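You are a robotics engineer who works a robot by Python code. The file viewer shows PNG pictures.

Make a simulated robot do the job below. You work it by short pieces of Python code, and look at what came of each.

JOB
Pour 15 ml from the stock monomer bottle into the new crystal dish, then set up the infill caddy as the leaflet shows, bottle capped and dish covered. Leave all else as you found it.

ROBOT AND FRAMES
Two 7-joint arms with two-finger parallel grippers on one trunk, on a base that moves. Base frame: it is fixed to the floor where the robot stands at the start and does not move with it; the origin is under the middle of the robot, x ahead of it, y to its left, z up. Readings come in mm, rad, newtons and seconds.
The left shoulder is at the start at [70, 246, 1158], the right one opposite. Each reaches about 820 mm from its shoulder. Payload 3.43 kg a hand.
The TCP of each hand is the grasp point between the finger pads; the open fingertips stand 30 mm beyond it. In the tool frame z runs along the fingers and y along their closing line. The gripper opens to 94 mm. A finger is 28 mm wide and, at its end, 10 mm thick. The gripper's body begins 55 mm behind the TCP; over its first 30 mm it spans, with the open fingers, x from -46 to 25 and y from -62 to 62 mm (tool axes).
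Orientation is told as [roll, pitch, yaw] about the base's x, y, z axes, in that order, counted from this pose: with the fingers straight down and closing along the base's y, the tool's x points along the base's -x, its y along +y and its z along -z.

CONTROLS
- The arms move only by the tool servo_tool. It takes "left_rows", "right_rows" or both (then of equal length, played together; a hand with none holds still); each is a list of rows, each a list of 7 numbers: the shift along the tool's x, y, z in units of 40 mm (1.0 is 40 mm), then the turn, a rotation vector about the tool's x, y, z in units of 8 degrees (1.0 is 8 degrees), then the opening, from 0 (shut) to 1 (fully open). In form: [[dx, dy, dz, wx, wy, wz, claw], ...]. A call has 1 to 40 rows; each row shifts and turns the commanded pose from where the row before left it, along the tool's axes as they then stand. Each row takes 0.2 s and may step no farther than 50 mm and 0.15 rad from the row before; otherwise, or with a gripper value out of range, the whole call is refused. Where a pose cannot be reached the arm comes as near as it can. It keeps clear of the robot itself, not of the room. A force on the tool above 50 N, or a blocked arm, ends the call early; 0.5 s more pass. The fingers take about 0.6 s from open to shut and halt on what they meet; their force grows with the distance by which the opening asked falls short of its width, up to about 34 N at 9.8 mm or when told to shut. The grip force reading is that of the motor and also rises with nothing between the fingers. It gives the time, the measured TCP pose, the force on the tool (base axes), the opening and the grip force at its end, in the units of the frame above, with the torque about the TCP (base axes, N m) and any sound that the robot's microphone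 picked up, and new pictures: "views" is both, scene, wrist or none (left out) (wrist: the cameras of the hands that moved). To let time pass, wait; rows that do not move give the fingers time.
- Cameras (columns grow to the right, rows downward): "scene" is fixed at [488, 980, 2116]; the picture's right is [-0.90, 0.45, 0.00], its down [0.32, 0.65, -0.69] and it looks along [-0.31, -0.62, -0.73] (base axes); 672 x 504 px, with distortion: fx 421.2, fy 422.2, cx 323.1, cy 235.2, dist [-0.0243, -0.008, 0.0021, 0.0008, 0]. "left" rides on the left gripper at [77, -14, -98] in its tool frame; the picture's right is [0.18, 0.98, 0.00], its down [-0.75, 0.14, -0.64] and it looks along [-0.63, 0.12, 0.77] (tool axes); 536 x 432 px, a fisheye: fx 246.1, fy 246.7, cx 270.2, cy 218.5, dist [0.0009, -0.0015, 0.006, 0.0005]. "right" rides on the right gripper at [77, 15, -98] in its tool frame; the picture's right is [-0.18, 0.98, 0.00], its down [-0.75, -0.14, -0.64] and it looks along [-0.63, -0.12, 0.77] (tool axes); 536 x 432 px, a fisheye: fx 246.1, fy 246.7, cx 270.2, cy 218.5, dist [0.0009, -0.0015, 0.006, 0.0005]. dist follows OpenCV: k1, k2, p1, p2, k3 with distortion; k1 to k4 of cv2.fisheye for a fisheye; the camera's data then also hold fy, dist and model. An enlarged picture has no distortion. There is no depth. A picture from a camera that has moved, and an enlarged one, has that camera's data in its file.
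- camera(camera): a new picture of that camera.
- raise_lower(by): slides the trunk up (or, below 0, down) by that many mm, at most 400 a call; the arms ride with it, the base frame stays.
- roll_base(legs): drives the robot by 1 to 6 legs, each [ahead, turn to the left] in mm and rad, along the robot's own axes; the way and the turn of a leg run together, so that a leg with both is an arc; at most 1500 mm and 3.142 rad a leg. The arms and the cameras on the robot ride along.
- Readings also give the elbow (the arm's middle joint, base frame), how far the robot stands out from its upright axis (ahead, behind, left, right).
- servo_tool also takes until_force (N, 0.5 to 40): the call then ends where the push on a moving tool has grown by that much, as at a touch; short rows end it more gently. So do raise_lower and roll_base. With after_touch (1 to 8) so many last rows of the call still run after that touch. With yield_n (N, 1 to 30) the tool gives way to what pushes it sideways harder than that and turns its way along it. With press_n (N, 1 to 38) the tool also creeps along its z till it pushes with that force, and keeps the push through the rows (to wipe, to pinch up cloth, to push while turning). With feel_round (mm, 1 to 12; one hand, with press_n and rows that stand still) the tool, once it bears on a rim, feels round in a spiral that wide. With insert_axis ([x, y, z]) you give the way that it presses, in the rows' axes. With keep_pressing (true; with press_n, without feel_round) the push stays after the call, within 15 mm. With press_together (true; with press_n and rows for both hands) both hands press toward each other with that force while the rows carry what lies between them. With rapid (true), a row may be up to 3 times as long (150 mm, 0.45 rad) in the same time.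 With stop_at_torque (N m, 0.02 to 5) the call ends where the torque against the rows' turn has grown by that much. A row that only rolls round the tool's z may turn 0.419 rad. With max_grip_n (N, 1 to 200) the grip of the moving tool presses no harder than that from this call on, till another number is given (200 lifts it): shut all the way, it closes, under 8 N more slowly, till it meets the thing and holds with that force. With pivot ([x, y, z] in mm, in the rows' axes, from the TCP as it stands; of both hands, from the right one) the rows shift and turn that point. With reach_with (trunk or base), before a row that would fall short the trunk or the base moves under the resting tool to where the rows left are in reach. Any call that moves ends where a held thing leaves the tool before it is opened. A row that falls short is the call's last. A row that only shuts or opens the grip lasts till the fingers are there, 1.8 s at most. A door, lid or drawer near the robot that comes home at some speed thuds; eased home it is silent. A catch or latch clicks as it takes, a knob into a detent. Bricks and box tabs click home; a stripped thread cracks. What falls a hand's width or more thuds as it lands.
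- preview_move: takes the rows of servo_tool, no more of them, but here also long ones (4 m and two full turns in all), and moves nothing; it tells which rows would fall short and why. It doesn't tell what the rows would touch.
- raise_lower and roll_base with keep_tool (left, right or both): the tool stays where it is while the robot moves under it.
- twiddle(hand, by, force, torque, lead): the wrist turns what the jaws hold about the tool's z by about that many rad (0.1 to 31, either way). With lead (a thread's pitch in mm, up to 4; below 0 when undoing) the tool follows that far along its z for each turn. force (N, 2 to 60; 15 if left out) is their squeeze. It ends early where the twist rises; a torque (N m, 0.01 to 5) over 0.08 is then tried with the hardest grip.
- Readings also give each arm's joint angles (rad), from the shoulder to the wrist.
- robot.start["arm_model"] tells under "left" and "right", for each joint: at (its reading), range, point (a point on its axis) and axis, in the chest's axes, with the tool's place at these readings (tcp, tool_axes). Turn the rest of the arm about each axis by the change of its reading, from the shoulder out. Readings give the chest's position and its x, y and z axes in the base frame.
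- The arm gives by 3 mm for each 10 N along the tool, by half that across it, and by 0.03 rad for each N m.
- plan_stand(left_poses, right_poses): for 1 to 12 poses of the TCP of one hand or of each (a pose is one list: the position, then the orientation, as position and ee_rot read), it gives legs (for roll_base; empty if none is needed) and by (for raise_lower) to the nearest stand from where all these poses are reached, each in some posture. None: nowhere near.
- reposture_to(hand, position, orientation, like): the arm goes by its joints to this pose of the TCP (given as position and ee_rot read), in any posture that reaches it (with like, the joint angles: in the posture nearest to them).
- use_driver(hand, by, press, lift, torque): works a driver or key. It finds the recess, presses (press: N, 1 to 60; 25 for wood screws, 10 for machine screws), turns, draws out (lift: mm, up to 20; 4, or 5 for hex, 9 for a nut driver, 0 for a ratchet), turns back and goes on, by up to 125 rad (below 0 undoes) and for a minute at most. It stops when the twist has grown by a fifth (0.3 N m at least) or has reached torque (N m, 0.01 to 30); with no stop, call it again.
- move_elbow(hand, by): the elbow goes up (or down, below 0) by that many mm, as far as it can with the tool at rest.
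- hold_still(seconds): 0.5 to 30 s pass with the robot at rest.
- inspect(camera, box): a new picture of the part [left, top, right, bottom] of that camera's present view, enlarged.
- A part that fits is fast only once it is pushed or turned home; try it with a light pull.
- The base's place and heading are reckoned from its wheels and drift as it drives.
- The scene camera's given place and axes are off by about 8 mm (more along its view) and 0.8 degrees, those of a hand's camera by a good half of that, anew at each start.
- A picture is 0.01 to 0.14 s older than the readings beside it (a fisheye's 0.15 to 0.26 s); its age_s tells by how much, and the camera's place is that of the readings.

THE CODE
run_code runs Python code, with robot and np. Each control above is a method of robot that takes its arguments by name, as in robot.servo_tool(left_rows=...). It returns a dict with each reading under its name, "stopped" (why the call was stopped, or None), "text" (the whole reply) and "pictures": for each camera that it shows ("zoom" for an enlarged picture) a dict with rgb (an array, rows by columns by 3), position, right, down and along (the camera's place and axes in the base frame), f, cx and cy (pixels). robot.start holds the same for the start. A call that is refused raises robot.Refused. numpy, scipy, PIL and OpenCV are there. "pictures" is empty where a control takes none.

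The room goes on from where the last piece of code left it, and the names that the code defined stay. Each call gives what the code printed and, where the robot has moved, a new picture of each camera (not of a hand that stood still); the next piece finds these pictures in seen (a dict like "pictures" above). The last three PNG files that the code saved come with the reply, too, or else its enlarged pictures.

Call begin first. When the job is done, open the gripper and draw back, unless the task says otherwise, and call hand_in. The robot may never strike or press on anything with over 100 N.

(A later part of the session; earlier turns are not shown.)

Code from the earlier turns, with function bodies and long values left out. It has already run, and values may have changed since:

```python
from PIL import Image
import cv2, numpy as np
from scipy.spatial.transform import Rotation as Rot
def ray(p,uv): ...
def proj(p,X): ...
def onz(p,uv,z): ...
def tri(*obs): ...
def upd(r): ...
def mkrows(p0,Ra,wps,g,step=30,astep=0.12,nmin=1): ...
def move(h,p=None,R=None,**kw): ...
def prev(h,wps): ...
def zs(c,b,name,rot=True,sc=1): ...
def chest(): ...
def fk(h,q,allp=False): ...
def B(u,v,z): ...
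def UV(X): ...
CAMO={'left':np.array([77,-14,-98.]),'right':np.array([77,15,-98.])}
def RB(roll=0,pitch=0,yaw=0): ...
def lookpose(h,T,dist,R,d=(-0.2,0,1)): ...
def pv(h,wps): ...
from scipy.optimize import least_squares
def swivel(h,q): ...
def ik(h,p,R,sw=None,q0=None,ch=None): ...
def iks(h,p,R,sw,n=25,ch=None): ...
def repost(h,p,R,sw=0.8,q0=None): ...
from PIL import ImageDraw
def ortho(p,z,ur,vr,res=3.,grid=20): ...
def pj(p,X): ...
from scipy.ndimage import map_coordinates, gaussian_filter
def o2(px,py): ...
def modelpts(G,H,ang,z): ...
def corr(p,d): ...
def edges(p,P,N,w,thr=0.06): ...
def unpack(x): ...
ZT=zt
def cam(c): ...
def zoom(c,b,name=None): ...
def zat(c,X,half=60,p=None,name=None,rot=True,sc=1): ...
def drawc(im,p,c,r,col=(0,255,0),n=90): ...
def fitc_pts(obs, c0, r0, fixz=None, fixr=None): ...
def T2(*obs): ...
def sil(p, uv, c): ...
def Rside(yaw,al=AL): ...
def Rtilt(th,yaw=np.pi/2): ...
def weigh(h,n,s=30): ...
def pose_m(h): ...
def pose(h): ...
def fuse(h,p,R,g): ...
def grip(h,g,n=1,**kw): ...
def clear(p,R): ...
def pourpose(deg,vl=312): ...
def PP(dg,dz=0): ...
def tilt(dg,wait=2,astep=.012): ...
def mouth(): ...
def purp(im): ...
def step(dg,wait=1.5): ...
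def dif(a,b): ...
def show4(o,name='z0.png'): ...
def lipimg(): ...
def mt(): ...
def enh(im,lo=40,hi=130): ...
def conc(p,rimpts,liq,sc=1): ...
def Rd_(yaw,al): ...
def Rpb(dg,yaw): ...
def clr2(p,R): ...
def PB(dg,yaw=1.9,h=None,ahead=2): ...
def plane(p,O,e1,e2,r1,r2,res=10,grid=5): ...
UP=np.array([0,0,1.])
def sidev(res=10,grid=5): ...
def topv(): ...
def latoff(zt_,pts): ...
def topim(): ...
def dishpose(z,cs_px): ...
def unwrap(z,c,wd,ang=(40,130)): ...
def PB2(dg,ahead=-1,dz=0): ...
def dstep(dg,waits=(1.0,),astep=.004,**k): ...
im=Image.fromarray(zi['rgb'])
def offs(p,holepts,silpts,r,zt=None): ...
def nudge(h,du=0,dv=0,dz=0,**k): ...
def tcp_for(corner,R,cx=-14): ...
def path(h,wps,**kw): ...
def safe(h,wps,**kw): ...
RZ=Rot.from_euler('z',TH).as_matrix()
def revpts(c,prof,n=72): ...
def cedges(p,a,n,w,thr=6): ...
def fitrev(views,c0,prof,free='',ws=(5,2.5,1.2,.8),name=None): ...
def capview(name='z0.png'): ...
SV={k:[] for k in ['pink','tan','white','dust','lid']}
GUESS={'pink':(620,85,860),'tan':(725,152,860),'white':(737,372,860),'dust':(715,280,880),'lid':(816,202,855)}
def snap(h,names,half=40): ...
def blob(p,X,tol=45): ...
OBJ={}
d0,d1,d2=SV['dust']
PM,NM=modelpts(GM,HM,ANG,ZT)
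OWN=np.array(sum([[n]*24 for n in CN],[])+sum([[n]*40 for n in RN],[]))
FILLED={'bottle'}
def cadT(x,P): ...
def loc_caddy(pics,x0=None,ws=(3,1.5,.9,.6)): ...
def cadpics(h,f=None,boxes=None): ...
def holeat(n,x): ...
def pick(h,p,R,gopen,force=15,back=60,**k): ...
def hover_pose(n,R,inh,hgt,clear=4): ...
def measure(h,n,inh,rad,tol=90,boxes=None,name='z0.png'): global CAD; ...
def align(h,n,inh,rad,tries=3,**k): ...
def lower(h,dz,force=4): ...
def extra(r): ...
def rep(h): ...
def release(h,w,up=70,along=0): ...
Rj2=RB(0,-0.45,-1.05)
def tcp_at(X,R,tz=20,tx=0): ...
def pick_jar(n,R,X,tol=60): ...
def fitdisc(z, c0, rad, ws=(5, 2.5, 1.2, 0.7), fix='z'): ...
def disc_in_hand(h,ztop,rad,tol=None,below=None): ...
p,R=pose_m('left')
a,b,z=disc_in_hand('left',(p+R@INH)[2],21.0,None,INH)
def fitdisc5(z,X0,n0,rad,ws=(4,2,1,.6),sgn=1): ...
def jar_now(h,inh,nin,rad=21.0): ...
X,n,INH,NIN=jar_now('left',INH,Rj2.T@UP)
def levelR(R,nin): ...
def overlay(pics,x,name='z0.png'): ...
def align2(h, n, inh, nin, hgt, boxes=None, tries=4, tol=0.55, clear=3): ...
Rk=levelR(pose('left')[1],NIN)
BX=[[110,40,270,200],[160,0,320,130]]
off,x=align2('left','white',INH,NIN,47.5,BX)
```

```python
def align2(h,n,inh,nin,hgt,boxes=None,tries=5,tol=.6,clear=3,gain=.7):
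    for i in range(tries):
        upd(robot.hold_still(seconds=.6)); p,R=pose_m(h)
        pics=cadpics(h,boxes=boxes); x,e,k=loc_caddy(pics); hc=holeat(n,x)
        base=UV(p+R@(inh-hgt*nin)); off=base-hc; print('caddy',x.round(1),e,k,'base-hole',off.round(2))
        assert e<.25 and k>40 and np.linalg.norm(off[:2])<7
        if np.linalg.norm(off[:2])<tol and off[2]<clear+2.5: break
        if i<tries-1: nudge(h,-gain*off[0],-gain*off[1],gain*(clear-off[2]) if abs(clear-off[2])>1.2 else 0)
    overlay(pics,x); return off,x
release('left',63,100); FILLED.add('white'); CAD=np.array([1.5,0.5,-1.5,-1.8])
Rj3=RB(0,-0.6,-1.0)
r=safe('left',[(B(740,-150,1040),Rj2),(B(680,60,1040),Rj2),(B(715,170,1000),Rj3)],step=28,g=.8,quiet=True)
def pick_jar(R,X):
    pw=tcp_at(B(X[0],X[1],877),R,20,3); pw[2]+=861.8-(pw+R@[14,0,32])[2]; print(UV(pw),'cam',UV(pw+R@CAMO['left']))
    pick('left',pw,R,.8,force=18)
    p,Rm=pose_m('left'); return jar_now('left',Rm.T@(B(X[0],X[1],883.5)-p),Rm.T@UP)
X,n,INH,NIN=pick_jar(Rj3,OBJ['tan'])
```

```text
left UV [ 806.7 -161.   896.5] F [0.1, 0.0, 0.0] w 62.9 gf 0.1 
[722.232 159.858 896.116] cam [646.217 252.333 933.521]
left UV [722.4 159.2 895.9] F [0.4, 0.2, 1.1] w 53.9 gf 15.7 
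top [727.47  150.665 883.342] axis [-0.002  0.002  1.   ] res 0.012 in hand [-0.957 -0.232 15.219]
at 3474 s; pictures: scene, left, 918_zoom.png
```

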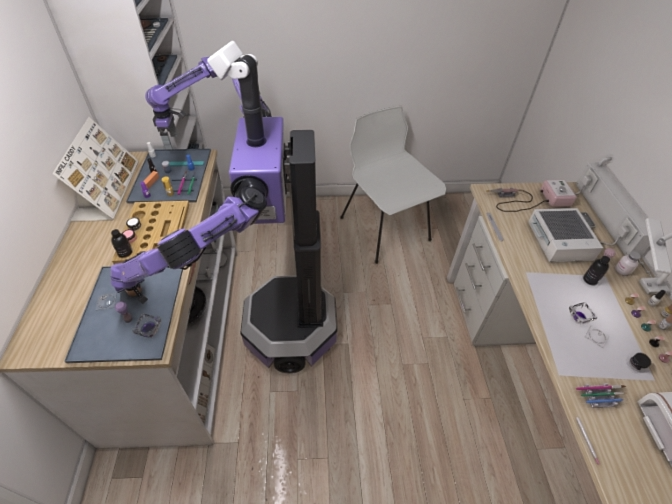

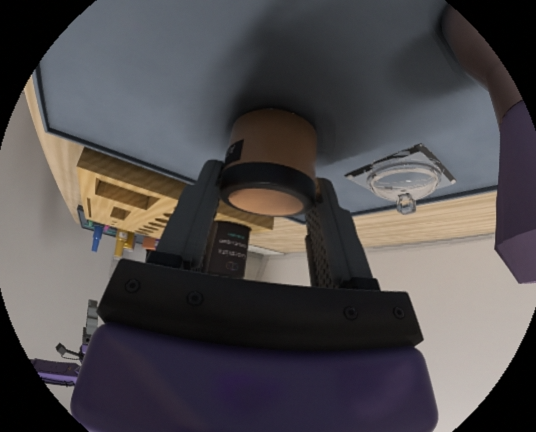

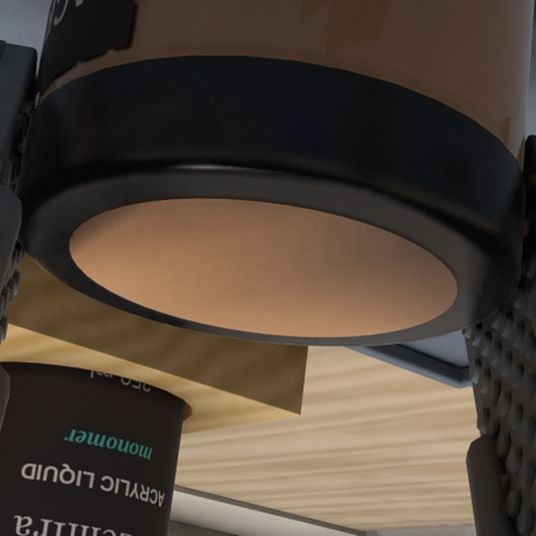

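```python
p,R=pose('left'); r=path('left',[(p+[0,0,120],R)],step=14,quiet=True)
ph_=hover_pose('tan',Rj3,INH,47.5,5)
r=safe('left',[(B(680,-60,1030),Rj3),(B(720,-220,1010),Rj3),(ph_+[0,0,45],Rj3),(ph_,Rj3)],step=20)
X,n,INH,NIN=jar_now('left',INH,NIN)
off,x=align2('left','tan',INH,NIN,47.5,[[110,40,270,200],[160,0,320,130]])
if np.linalg.norm(off[:2])<.9: d=lower('left',30)
```

```text
left UV [ 805.7 -227.3  921.1] F [-0.7, 0.2, -0.5] w 53.9 gf 16.2 
top [ 801.97  -227.08   911.902] axis [-0.028 -0.032  0.999] res 0.078 in hand [ 6.57  -1.981  6.162]
caddy [ 1.6  0.4 -1.6  0.3] 0.12 147 base-hole [-8.48  9.13  7.65]
Traceback (most recent call last):
  File "code113", line 6, in <module>
    off,x=align2('left','tan',INH,NIN,47.5,[[110,40,270,200],[160,0,320,130]])
          ~~~~~~^^^^^^^^^^^^^^^^^^^^^^^^^^^^^^^^^^^^^^^^^^^^^^^^^^^^^^^^^^^^^^
  File "code112", line 7, in align2
    assert e<.25 and k>40 and np.linalg.norm(off[:2])<7
           ^^^^^^^^^^^^^^^^^^^^^^^^^^^^^^^^^^^^^^^^^^^^
AssertionError
at 3483 s; pictures: scene, left, 925_zoom.png, 927_zoom.png, 928_zoom.png
```

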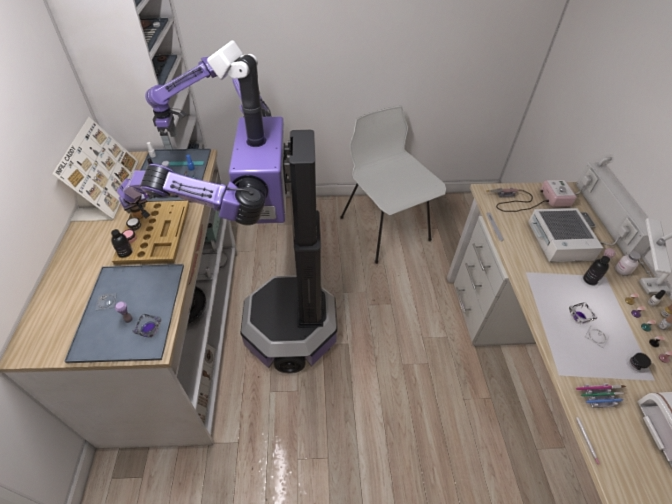

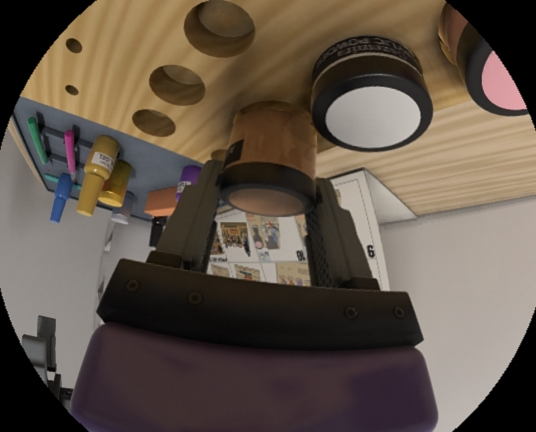

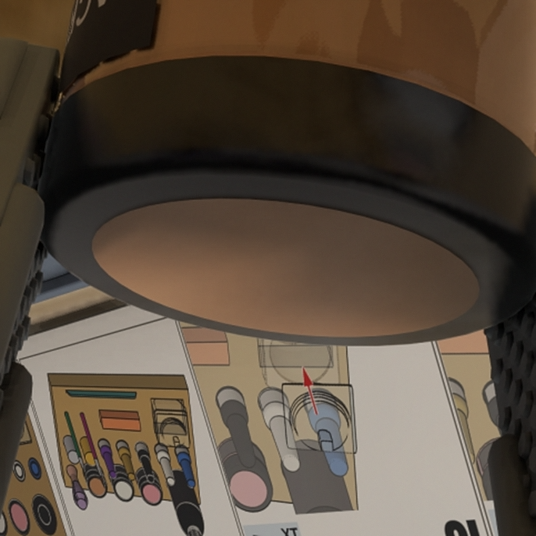

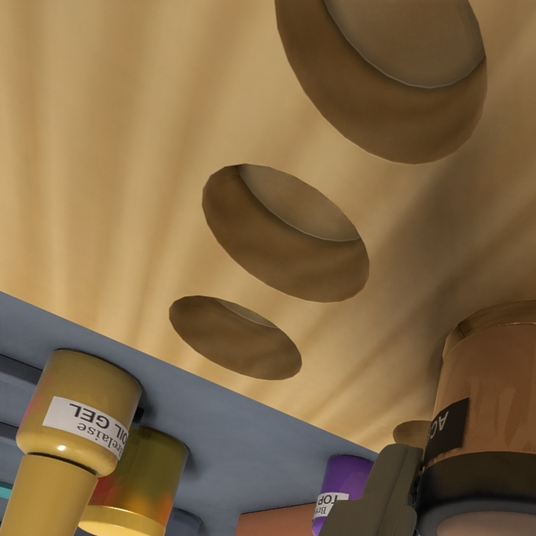

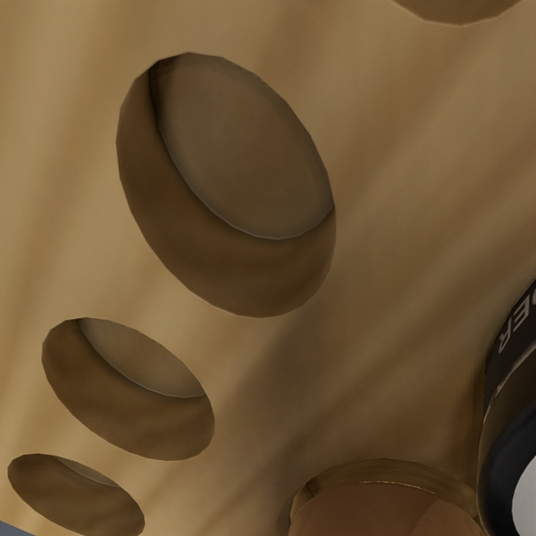

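```python
INH=np.array([-0.957,-0.232,15.219]); NIN=Rj3.T@UP
off,x=align2('left','tan',INH,NIN,47.5,[[110,10,270,170],[160,0,320,130]])
if np.linalg.norm(off[:2])<.9: d=lower('left',30)
```

```text
caddy [ 1.5  0.3 -1.7  1.5] 0.12 161 base-hole [-2.15 -0.81  4.31]
caddy [ 2.5 -0.2 -0.4 -1.2] 0.12 161 base-hole [-0.61  1.32  3.11]
caddy [ 2.6  0.  -1.   0.5] 0.11 154 base-hole [-1.65 -0.44  3.33]
caddy [ 2.3 -0.6 -2.2 -1. ] 0.1 153 base-hole [1.49 0.15 5.64]
caddy [ 1.7  0.3 -1.2 -1.6] 0.1 158 base-hole [0.63 0.42 1.62]
went down 21.8 z 896.6 stopped True F [-0.31, -0.17, 0.71] M [-0.03, 0.08, 0.05]
at 3493 s; pictures: scene, left, z0.png
```

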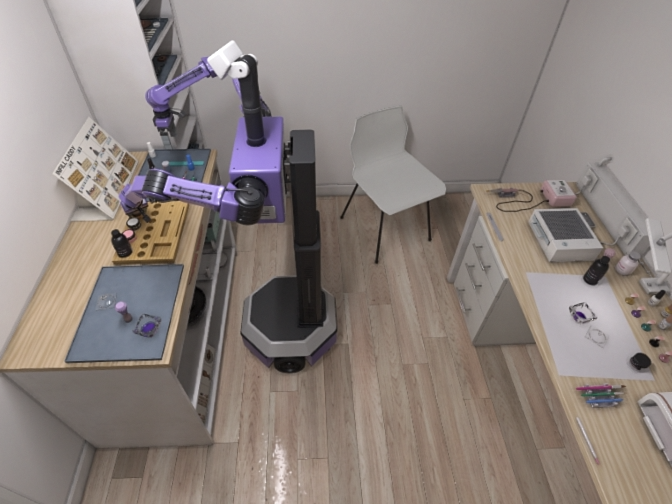

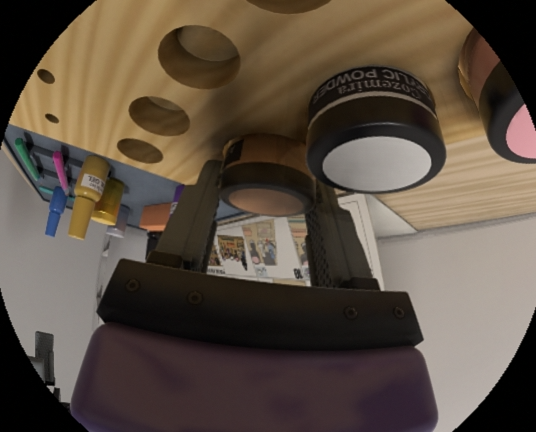

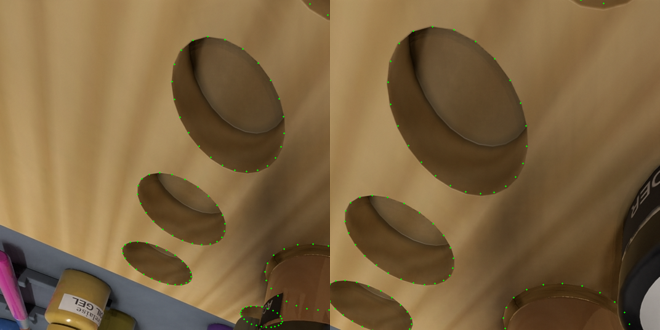

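```python
release('left',63,110); FILLED.add('tan'); CAD=np.array([1.8,0.1,-1.4,-0.8])
r=safe('left',[(B(720,-180,1040),Rj3),(B(690,60,1040),RB(0,0,-1.5))],step=28,quiet=True)
Rdu=Rd_(0.8,np.radians(60)); DU=np.array([715.0,276.4])
pdu=tcp_at(B(*DU,878),Rdu,22); print(UV(pdu),(pdu+Rdu@[-14,0,32])[2])
q,e=ik('left',pdu-70*Rdu[:,2]+[0,0,80],Rdu,0.8,[2.1,0.5,0.6,1.8,-1.3,-1.9,-0.1])
r=repost('left',pdu-70*Rdu[:,2]+[0,0,80],Rdu,0.8,q)
r=safe('left',[(pdu-55*Rdu[:,2],Rdu)],g=.55,step=15)
robot.hold_still(seconds=.6); z=zat('left',B(*DU,885),65,None,None,rot=False,sc=1.3)
im=Image.fromarray(z['rgb']); drawc(im,z,(*DU,925),13.1); drawc(im,z,(*DU,838),14); im.save('z0.png')
```

```text
left UV [ 806.4 -228.9  896.5] F [-0.1, 0.5, -0.4] w 62.6 gf 0.1 
[701.726 262.733 889.   ] 860.8756443470179
ik [ 2.444  0.775  0.244  2.343 -1.964 -1.68  -0.194] 5.402640680458601e-12 0.800000000003874
left UV [ 659.5  219.3 1003.9] F [0.7, -0.2, 0.2] w 62.6 gf 0.0 
[2.466, 0.695, 0.206, 2.342, -1.955, -1.618, -0.166] [ 427.071  277.238 1358.5  ]
left UV [668.9 228.  916.5] F [-0.7, -0.5, 0.5] w 51.6 gf 0.2
at 3505 s; pictures: scene, left, z0.png
```

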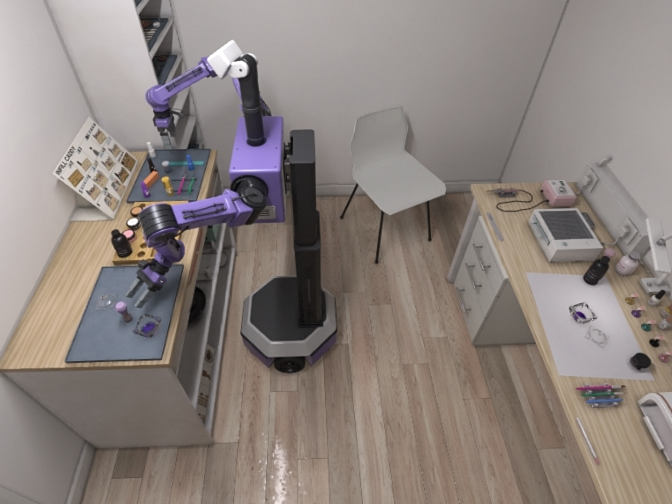

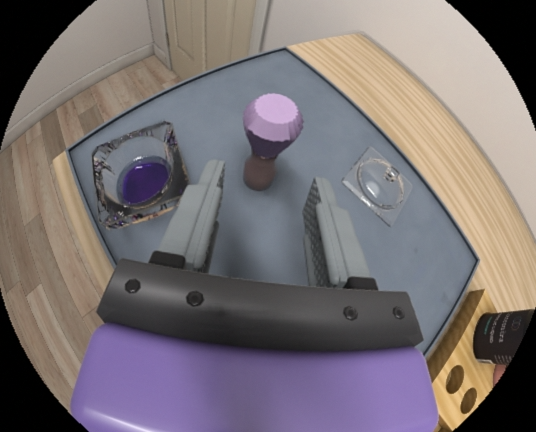

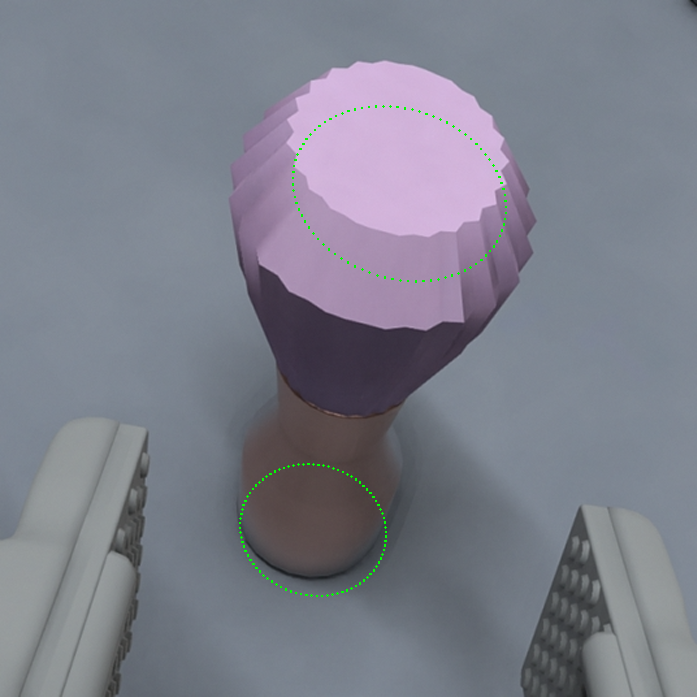

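```python
print(T2((z,(397,148)),(d0,(271,129)),(d1,(309,156))))
print(fitc_pts([(z,[(246,545),(275,568),(315,577),(355,566)])],(715,277,836),12.5,fixz=836.5), [sil(z,a,DU) for a in [(237,500),(402,475),(278,385),(400,410)]])
DU=np.array([715.5,277.3]); pdu=tcp_at(B(*DU,878),Rdu,21.5)
r=path('left',[(pdu,Rdu)],step=6,until_force=3)
r=grip('left',0,1,max_grip_n=7); r=grip('left',0,2,max_grip_n=14)
robot.hold_still(seconds=.5); zg=zoom('left',[215,120,335,240],'z0.png'); PGd=pose_m('left')
r=path('left',[(pose('left')[0]+[0,0,30],Rdu)],step=5)
zg2=zoom('left',[215,120,335,240]); Image.fromarray(np.hstack([zg['rgb'],zg2['rgb']])).save('z0.png')
```

```text
(array([714.166, 277.891, 929.734]), [0.8, 1.4, 1.8])
(array([717.895, 281.365, 836.5  ,  15.147]), np.float64(0.0015457004360565022)) [(15.1, 844.8), (-12.1, 866.5), (10.9, 881.4), (-8.3, 883.0)]
left UV [702.4 264.7 888.9] F [-0.2, 0.6, 0.2] w 51.6 gf 0.1 
left UV [702.  264.8 889.1] F [-0.9, 0.4, 1.1] w 24.9 gf 8.2 
left UV [701.7 264.9 889.2] F [0.2, -0.1, 0.5] w 24.6 gf 12.9 
left UV [701.8 264.5 918.9] F [0.4, -0.6, 0.1] w 24.6 gf 12.6
at 3512 s; pictures: scene, left, z0.png
```

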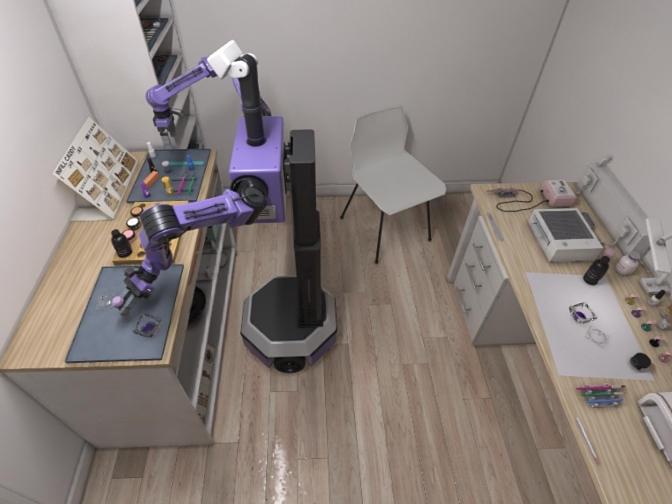

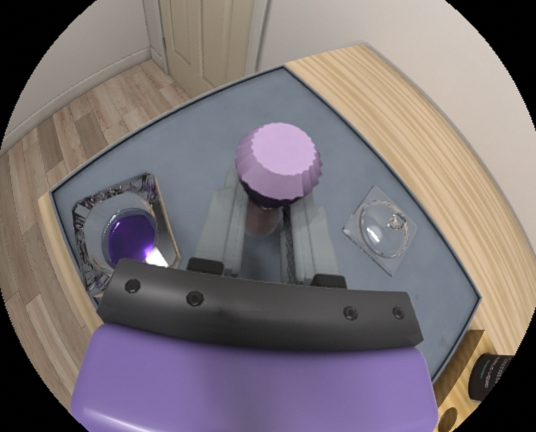

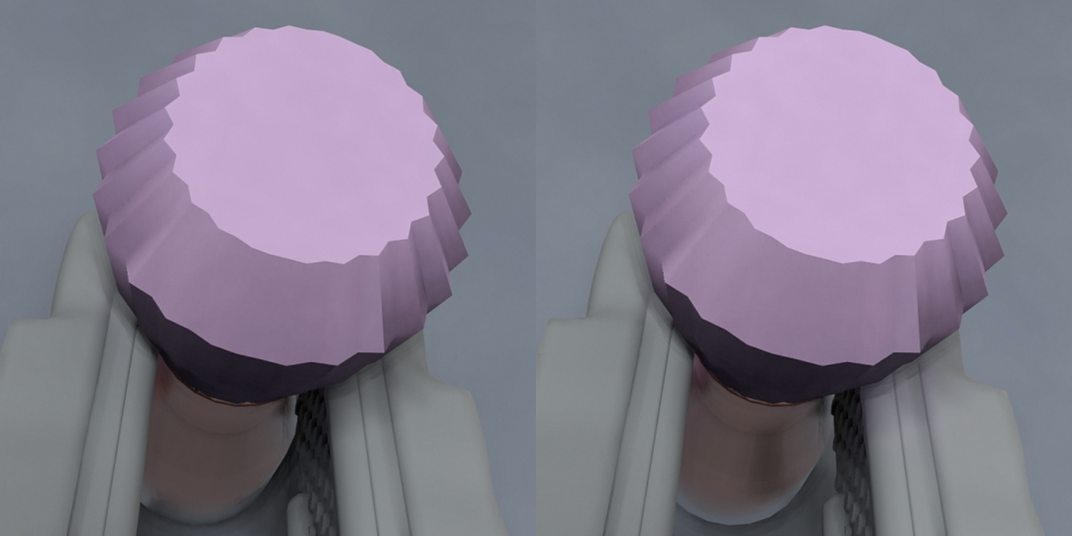

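```python
Rw_=RB(0,-0.75,1.45); hd=holeat('dust',CAD)
pw_,_=lookpose('right',B(hd[0],hd[1],865),300,Rw_,(-0.3,0,1)); print(UV(pw_),UV(pw_+Rw_@CAMO['right']))
r=safe('right',[(pw_+[0,0,30],Rw_)],step=25)
INB=Rdu.T@(B(*DU,836.3)-pdu); Rdp=Rd_(-0.15,np.radians(60))
ph_=B(hd[0],hd[1],hd[2]+6)-Rdp@INB; print(UV(ph_))
r=safe('left',[(B(690,240,1030),Rdu),(B(690,0,1050),Rd_(0.3,np.radians(60))),(B(740,-260,1030),Rdp),(ph_+[0,0,50],Rdp),(ph_,Rdp)],step=22)
robot.hold_still(seconds=.6)
zr=zat('right',B(hd[0],hd[1],885),45,None,'z0.png',sc=1.5)
zl=zoom('left',[225,165,305,255],'z1.png')
```

```text
[ 811.032 -430.187  997.27 ] [ 781.302 -550.623 1016.489]
right UV [ 810.6 -429.2 1028.1] F [0.6, -0.8, 1.0] w 87.4 gf 0.1 
[ 794.095 -290.785  915.689]
left UV [ 797.7 -291.7  917.2] F [0.0, -0.3, -0.3] w 24.6 gf 12.4
at 3524 s; pictures: scene, right, left, z0.png, z1.png
```

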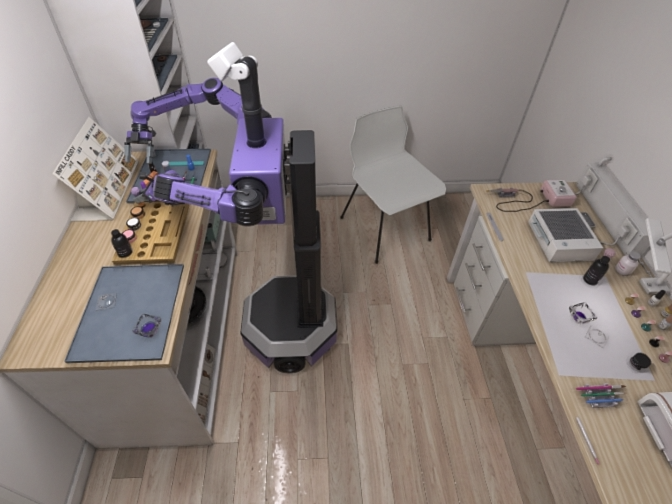

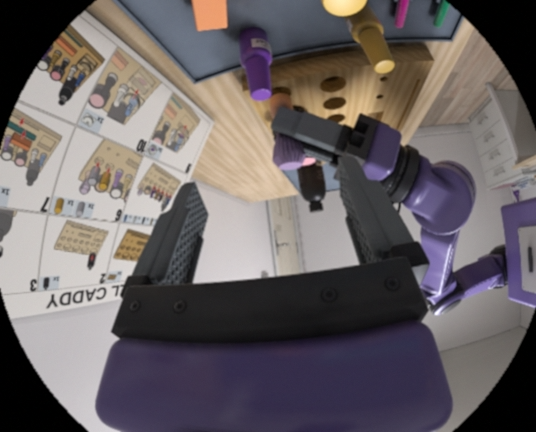

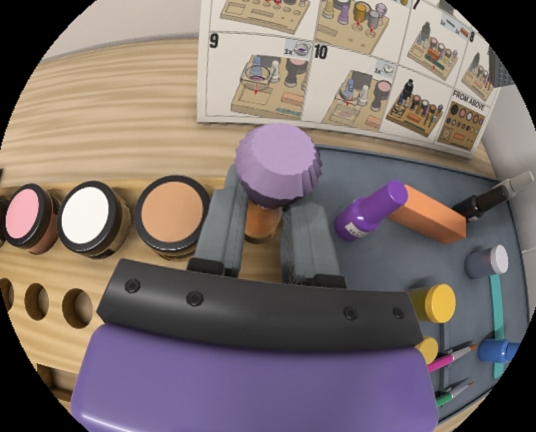

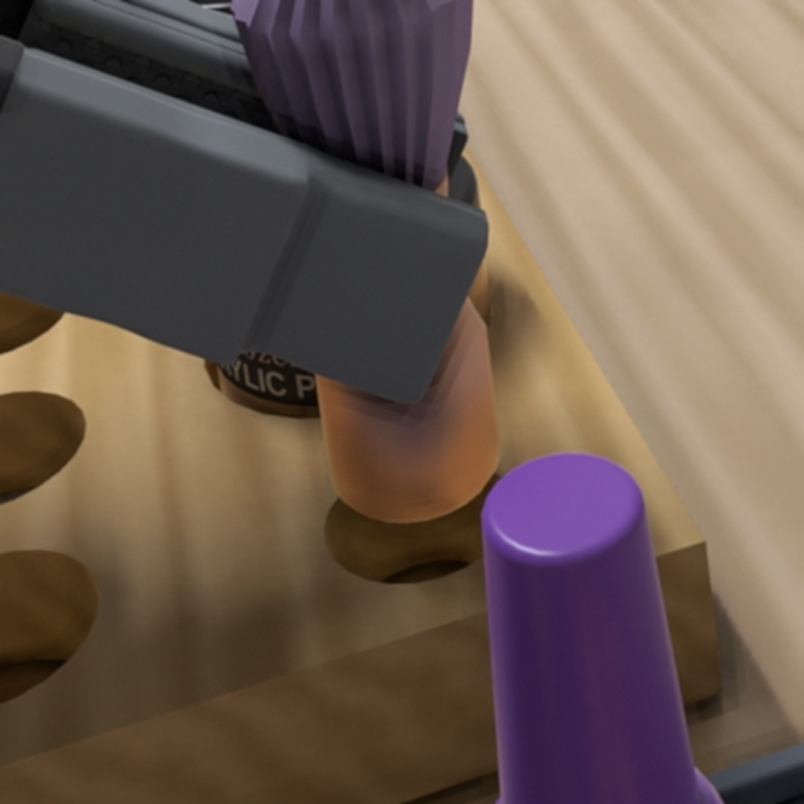

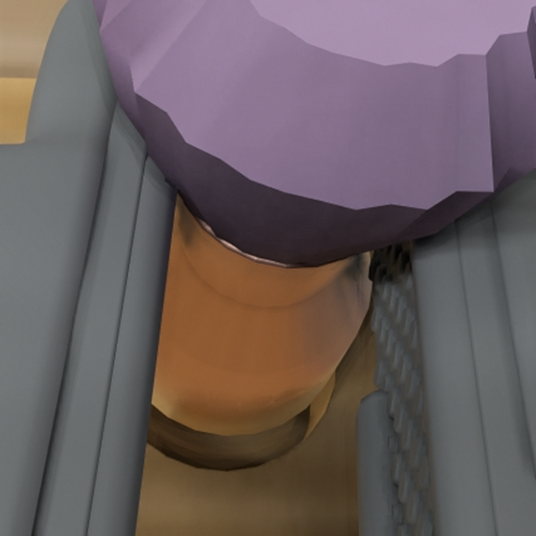

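```python
a=offs(zr,[(325,535),(345,570),(400,583),(460,568),(335,503)],[(325,440),(497,430)],14.59)
hc_,e=fitc_pts([(zl,[(148,440),(185,463),(225,470),(270,460),(305,435)])],hd,14.59,fixz=ZT,fixr=14.59)
bc_,e2=fitc_pts([(zl,[(153,405),(190,428),(230,435),(280,425),(320,390)])],hd,13.4,fixz=ZT+9,fixr=13.4); print(hc_,bc_,e,e2)
ov=bc_[1]-hc_[1]; ou=(a[1]-a[0][1]*ov)/a[0][0]; print(ou,ov)
assert np.hypot(ou,ov)<6
nudge('left',-.85*ou,-.85*ov,-3); robot.hold_still(seconds=.6)
zr=zat('right',B(hd[0],hd[1],868),25,None); zl=zoom('left',[225,165,305,255]); Image.fromarray(np.hstack([zr['rgb'],zl['rgb']])).save('z0.png')
```

```text
hole [ 810.4 -295.6  858.6   14.6] 0.05 [(12.3, 875.2), (-14.8, 871.2)] offset -1.25 along [-1.    0.07]
[ 813.707 -294.57   858.639   14.59 ] [ 814.566 -294.357  867.639   13.4  ] 0.04829504834205878 0.032643906642573536
1.2689484897301289 0.21309454537140482
at 3526 s; pictures: scene, left, z0.png
```

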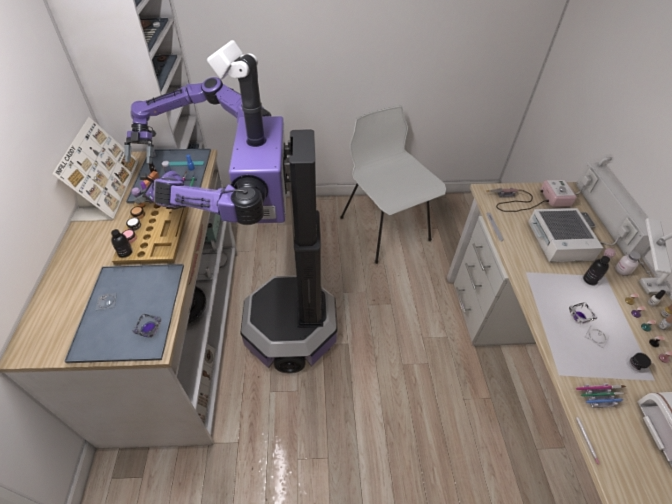

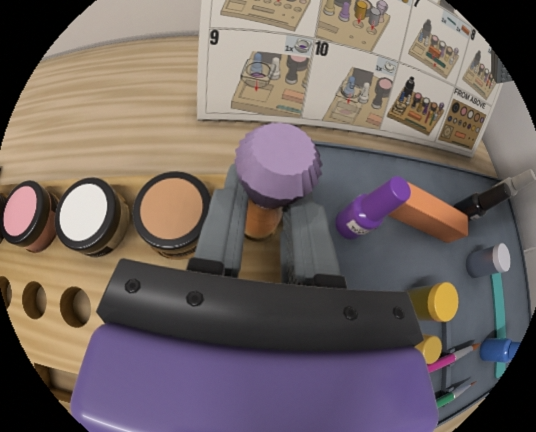

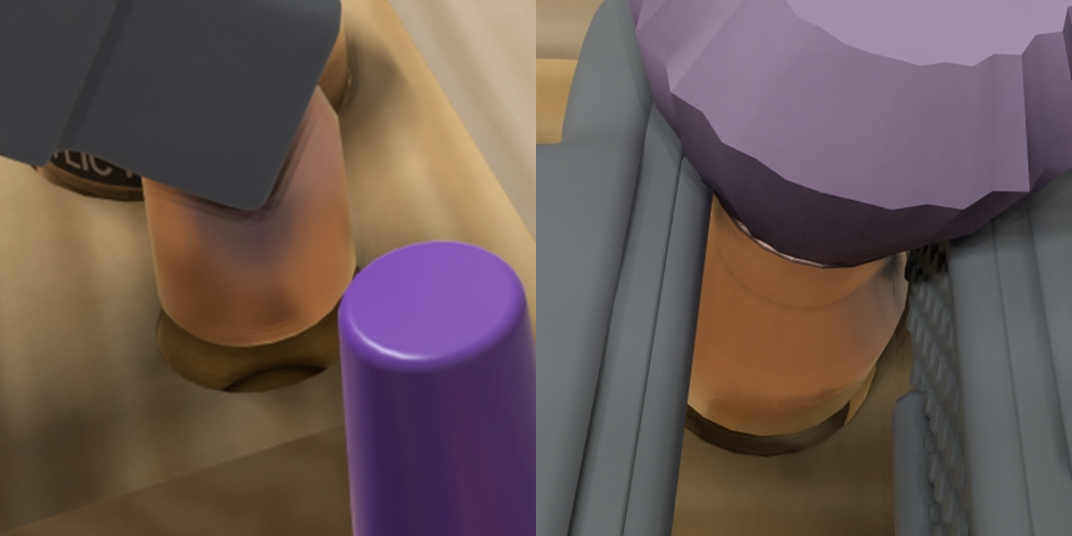

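```python
d=lower('left',31,3)
zr=zat('right',B(hd[0],hd[1],875),35,None,'z0.png')
```

```text
went down 24.4 z 889.8 stopped True F [-0.34, 0.34, 1.0] M [0.03, 0.01, 0.02]
at 3531 s; pictures: scene, left, z0.png
```

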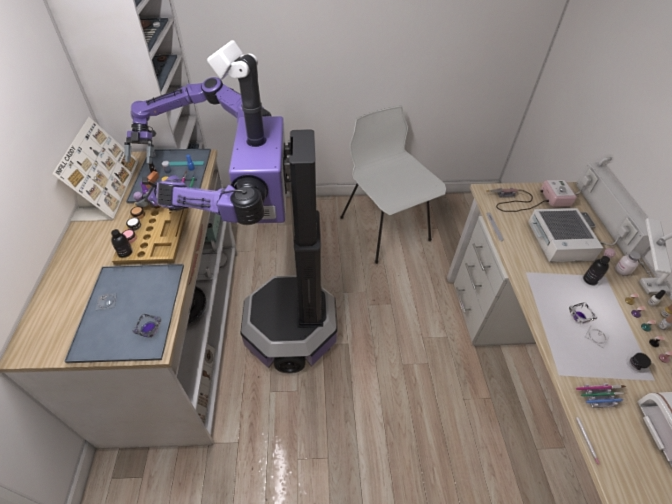

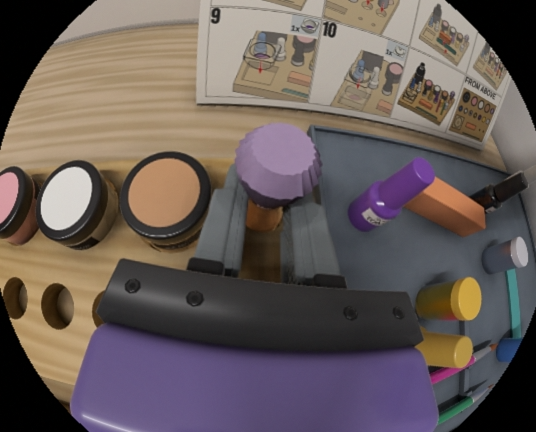

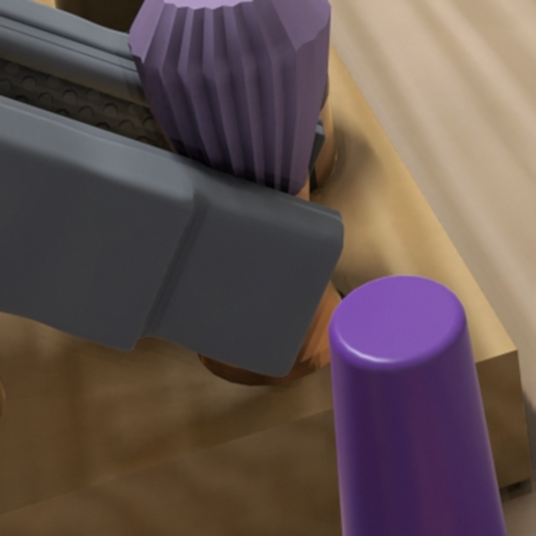

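```python
r=grip('left',32/94,3); p,R=pose('left'); bk=-B(np.cos(-.15),np.sin(-.15),0)
r=path('left',[(p+25*bk+[0,0,2],R),(p+55*bk+[0,0,15],R),(p+70*bk+[0,0,120],R)],step=10,quiet=True); FILLED.add('dust')
r=safe('left',[(B(690,0,1060),Rd_(0.3,1.0)),(B(700,170,1060),Rd_(0.3,.7))],step=28,quiet=True)
LPARK=(B(660,230,1060),RB()); r=repost('left',*LPARK,0.8)
r=safe('right',[(B(740,-470,1060),RB(0,0,0.7)),(B(740,-500,1060),RB(0,0,0))],g=1,quiet=True)
robot.hold_still(seconds=.6); fA=cam('right')
zA=[zoom('right',b) for b in ([120,20,280,180],[250,20,410,180],[130,120,290,280],[250,120,410,280])]
def mosaic(zs,z,ur,vr,res,grid=20):
    acc=None
    for p in zs:
        a=np.array(ortho(p,z,ur,vr,res,0)); acc=a if acc is None else np.where((acc.sum(2,keepdims=True)==0)|(cv2.erode((acc.sum(2)>0).astype(np.uint8),np.ones((5,5)))[...,None]==0),a,acc)
    im=Image.fromarray(acc); d=ImageDraw.Draw(im)
    for u in range(int(np.ceil(ur[0]/grid)*grid),int(ur[1]),grid):
        y=(ur[1]-u)*res; d.text((2,y-5),str(u),fill=(255,0,0))
        for v in range(int(np.ceil(vr[0]/grid)*grid),int(vr[1]),grid):
            x=(vr[1]-v)*res; d.line([x-2,y,x+2,y],fill=(255,0,0)); d.line([x,y-2,x,y+2],fill=(255,0,0))
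    for v in range(int(np.ceil(vr[0]/grid)*grid),int(vr[1]),grid): d.text(((vr[1]-v)*res-10,2),str(v),fill=(255,0,0))
    return im
mosaic(zA+[fA],838,(560,900),(-720,-310),2.7).save('z0.png')
```

```text
left UV [ 794.6 -291.7  889.7] F [0.0, 0.0, 0.3] w 32.4 gf 0.1 
ik [ 2.785  0.806  0.118  1.86  -0.549 -1.313  0.679] 1.2873534296107587e-07 0.8000000694211682
left UV [ 660.3  229.9 1058.8] F [-0.1, -0.7, 0.2] w 32.4 gf 0.1 
[2.787, 0.761, 0.086, 1.859, -0.518, -1.272, 0.641] [ 358.381  295.189 1390.3  ]
at 3547 s; pictures: scene, right, left, z0.png
```

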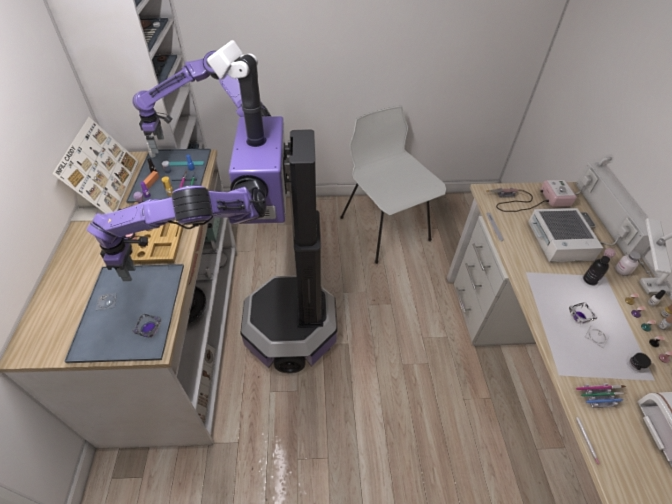

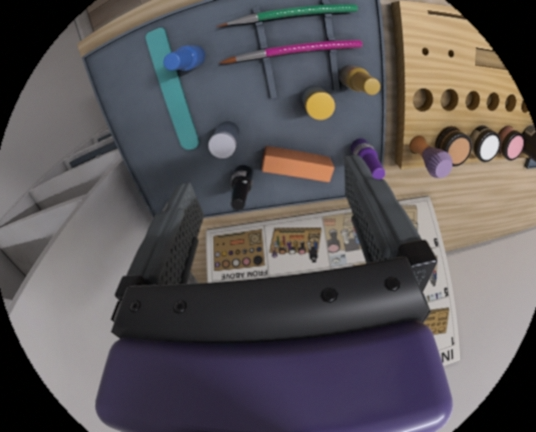

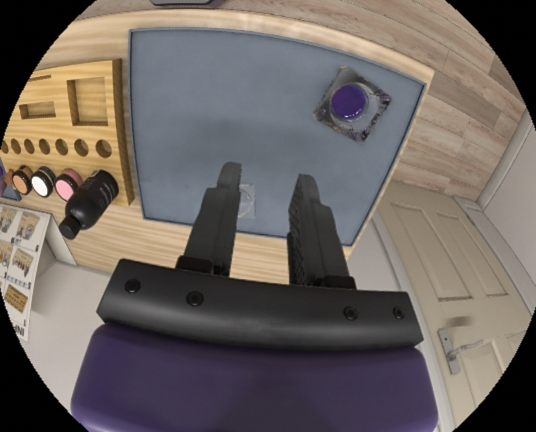

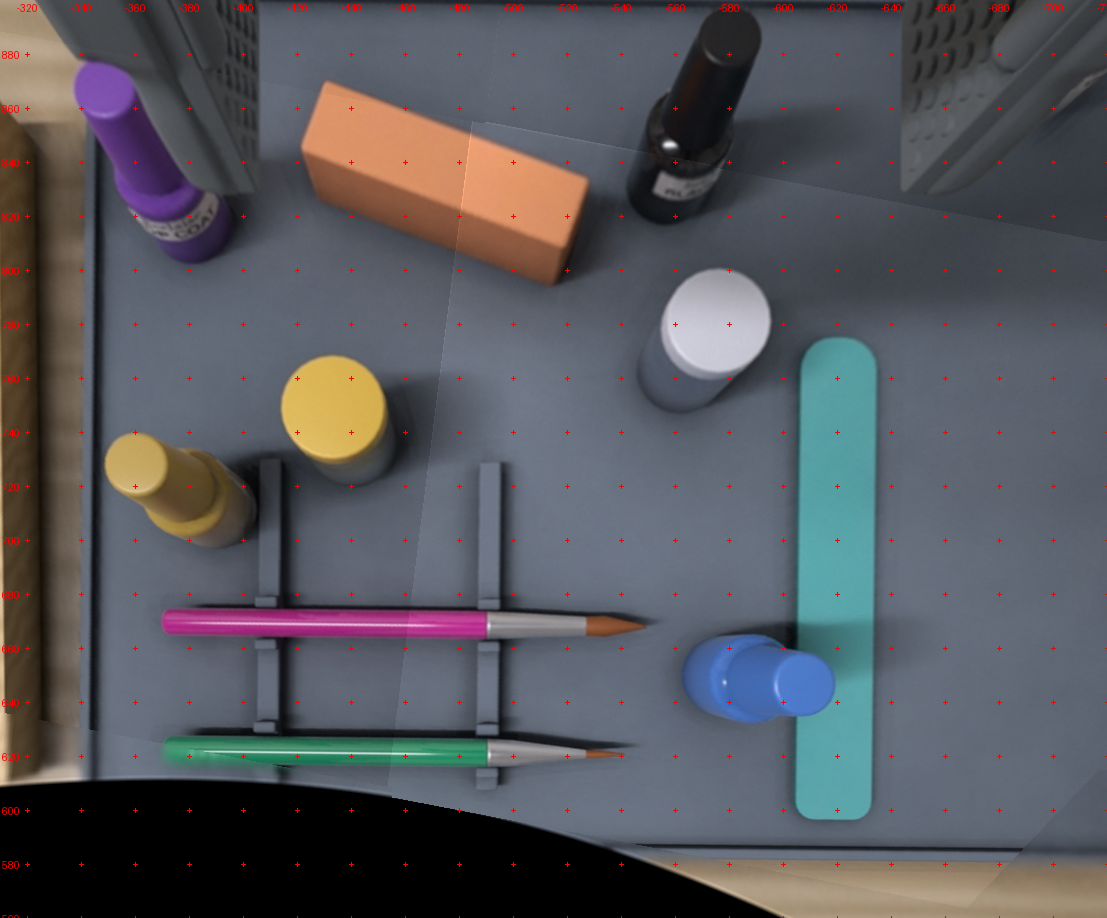

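```python
GUESS.update({'purple':(818,-381,880),'gold':(712,-389,880),'black':(833,-557,880),'blue':(649,-578,880),'pwhite':(865,-690,880),'gjar':(737,-441,865),'sjar':(764,-562,865),'buf':(822,-472,852)})
for n in ['purple','gold','black','blue','pwhite','gjar','sjar','buf']: SV[n]=[]
snap('right',['purple','gold','blue','gjar','sjar','black'],34)
r=safe('right',[(B(720,-590,1020),RB(0,-0.6,-0.1))],quiet=True)
snap('right',['blue','black','pwhite','sjar','gjar','gold','purple'],42)
Image.fromarray(np.hstack([SV['black'][1]['rgb'],SV['pwhite'][0]['rgb'],SV['sjar'][1]['rgb']])).save('z0.png')
Image.fromarray(np.hstack([SV['black'][0]['rgb'],SV['blue'][0]['rgb'],SV['sjar'][0]['rgb']])).save('z1.png')
```

```text
at 3550 s; pictures: scene, right, z0.png, z1.png
```

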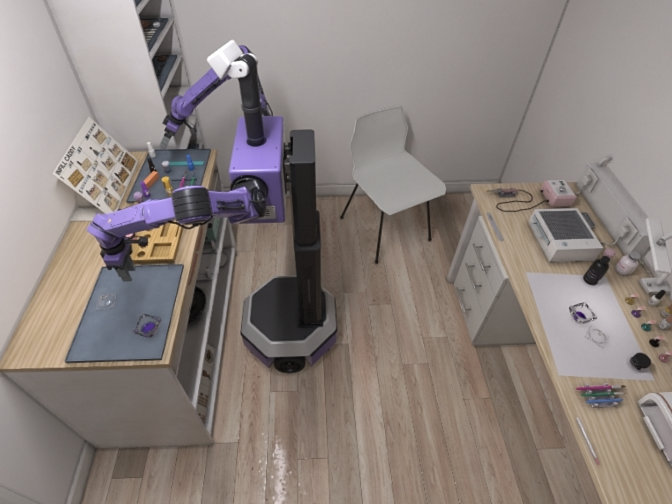

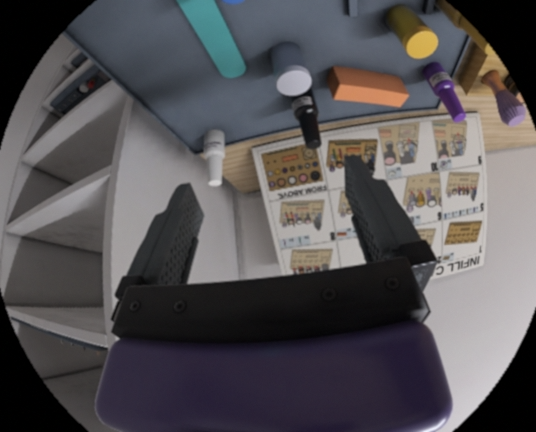

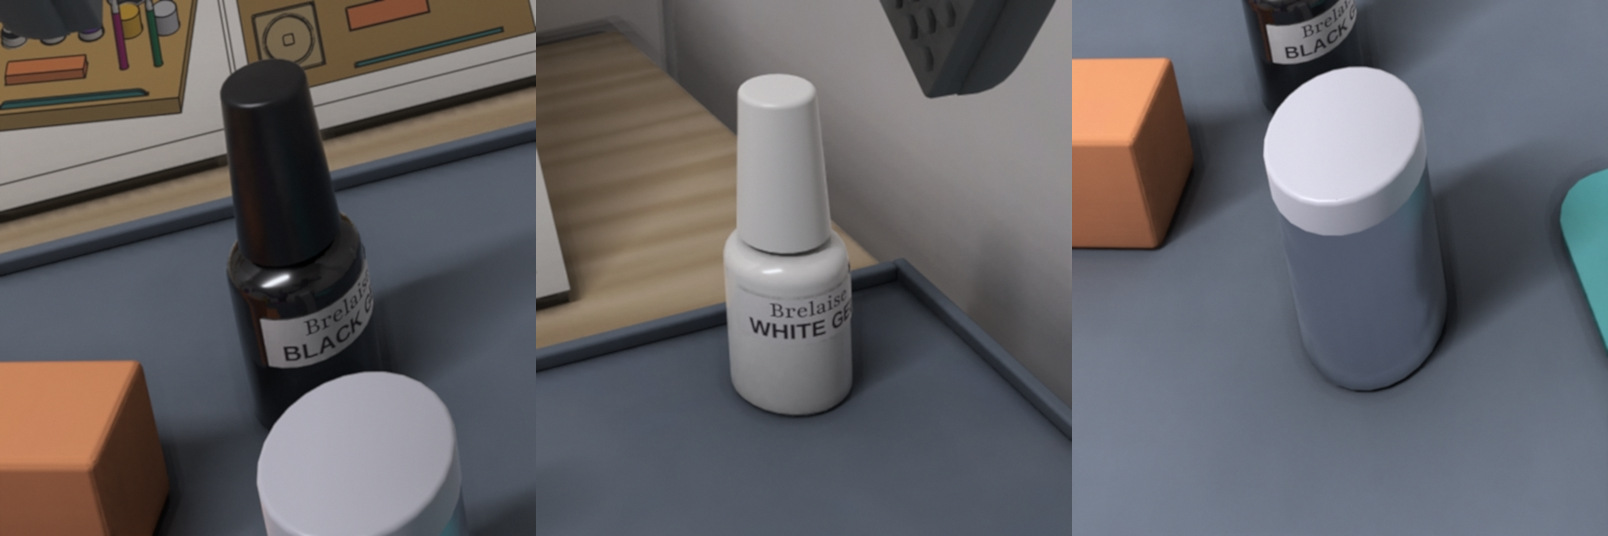

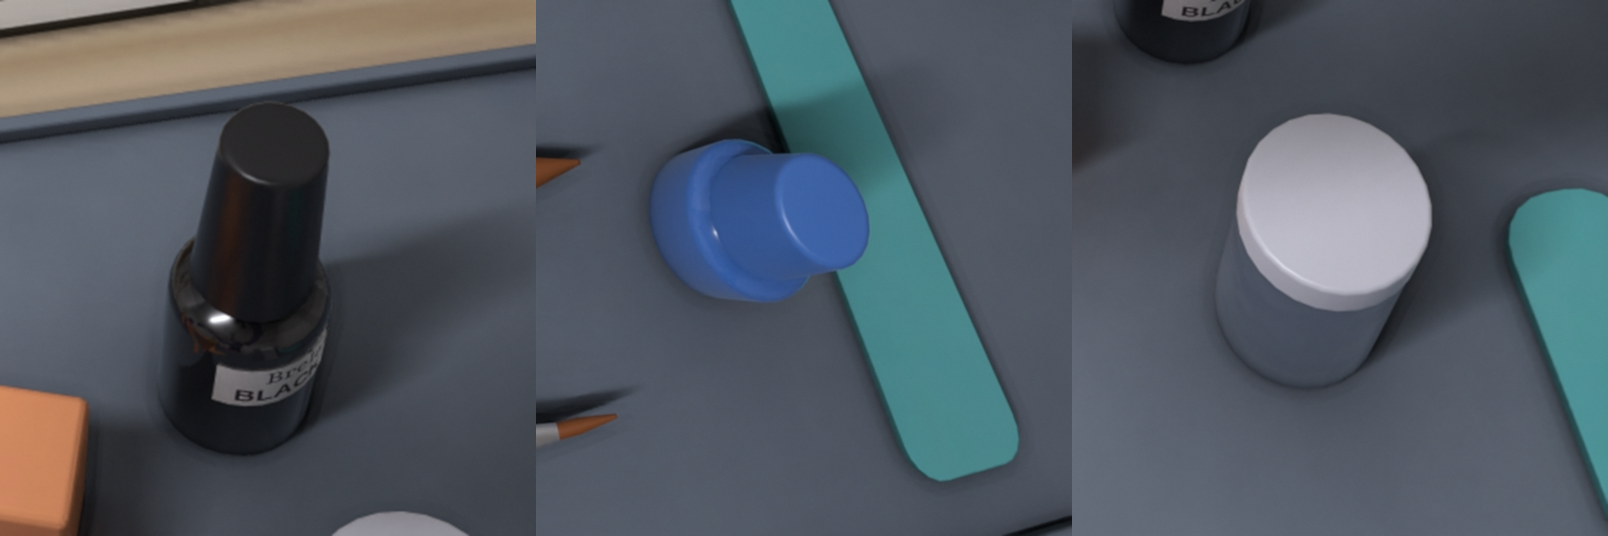

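```python
k0,k1=SV['black']; top,e=T2((k0,(274,142)),(k1,(264,84))); print('black top',top,e)
print([sil(k1,a,top) for a in [(221,98),(308,85),(238,240),(340,222),(228,275),(363,245),(246,380),(375,320)]])
w=SV['pwhite'][0]; wt=UV(onz(w,(241,90),top[2])); print('white top',wt,[sil(w,a,wt) for a in [(201,98),(281,95),(201,232),(296,232),(188,265),(314,262),(195,380),(317,372)]])
s0,s1=SV['sjar']; st,e=T2((s0,(263,203)),(s1,(272,135))); print('sjar top',st,e,[sil(s1,a,st) for a in [(192,152),(353,120),(228,320),(374,300)]])
print(UV(onz(SV['blue'][0],(286,210),top[2])))
```

```text
black top [ 832.373 -557.52   915.829] [1.0, 1.0]
[(8.1, 915.9), (-9.7, 914.0), (10.3, 881.9), (-11.5, 879.4), (13.7, 874.3), (-15.5, 872.5), (14.3, 846.9), (-15.5, 852.4)]
white top [ 872.194 -694.685  915.829] [(9.4, 914.1), (-9.1, 914.5), (11.4, 878.3), (-11.2, 878.4), (15.0, 869.3), (-15.1, 870.4), (15.2, 836.2), (-14.8, 839.4)]
sjar top [ 763.081 -562.297  886.759] [1.2, 1.2] [(14.9, 890.9), (-17.6, 887.2), (14.6, 845.8), (-16.4, 837.9)]
[ 649.533 -576.871  915.829]
at 3550 s; pictures: none, as the robot has not moved
```

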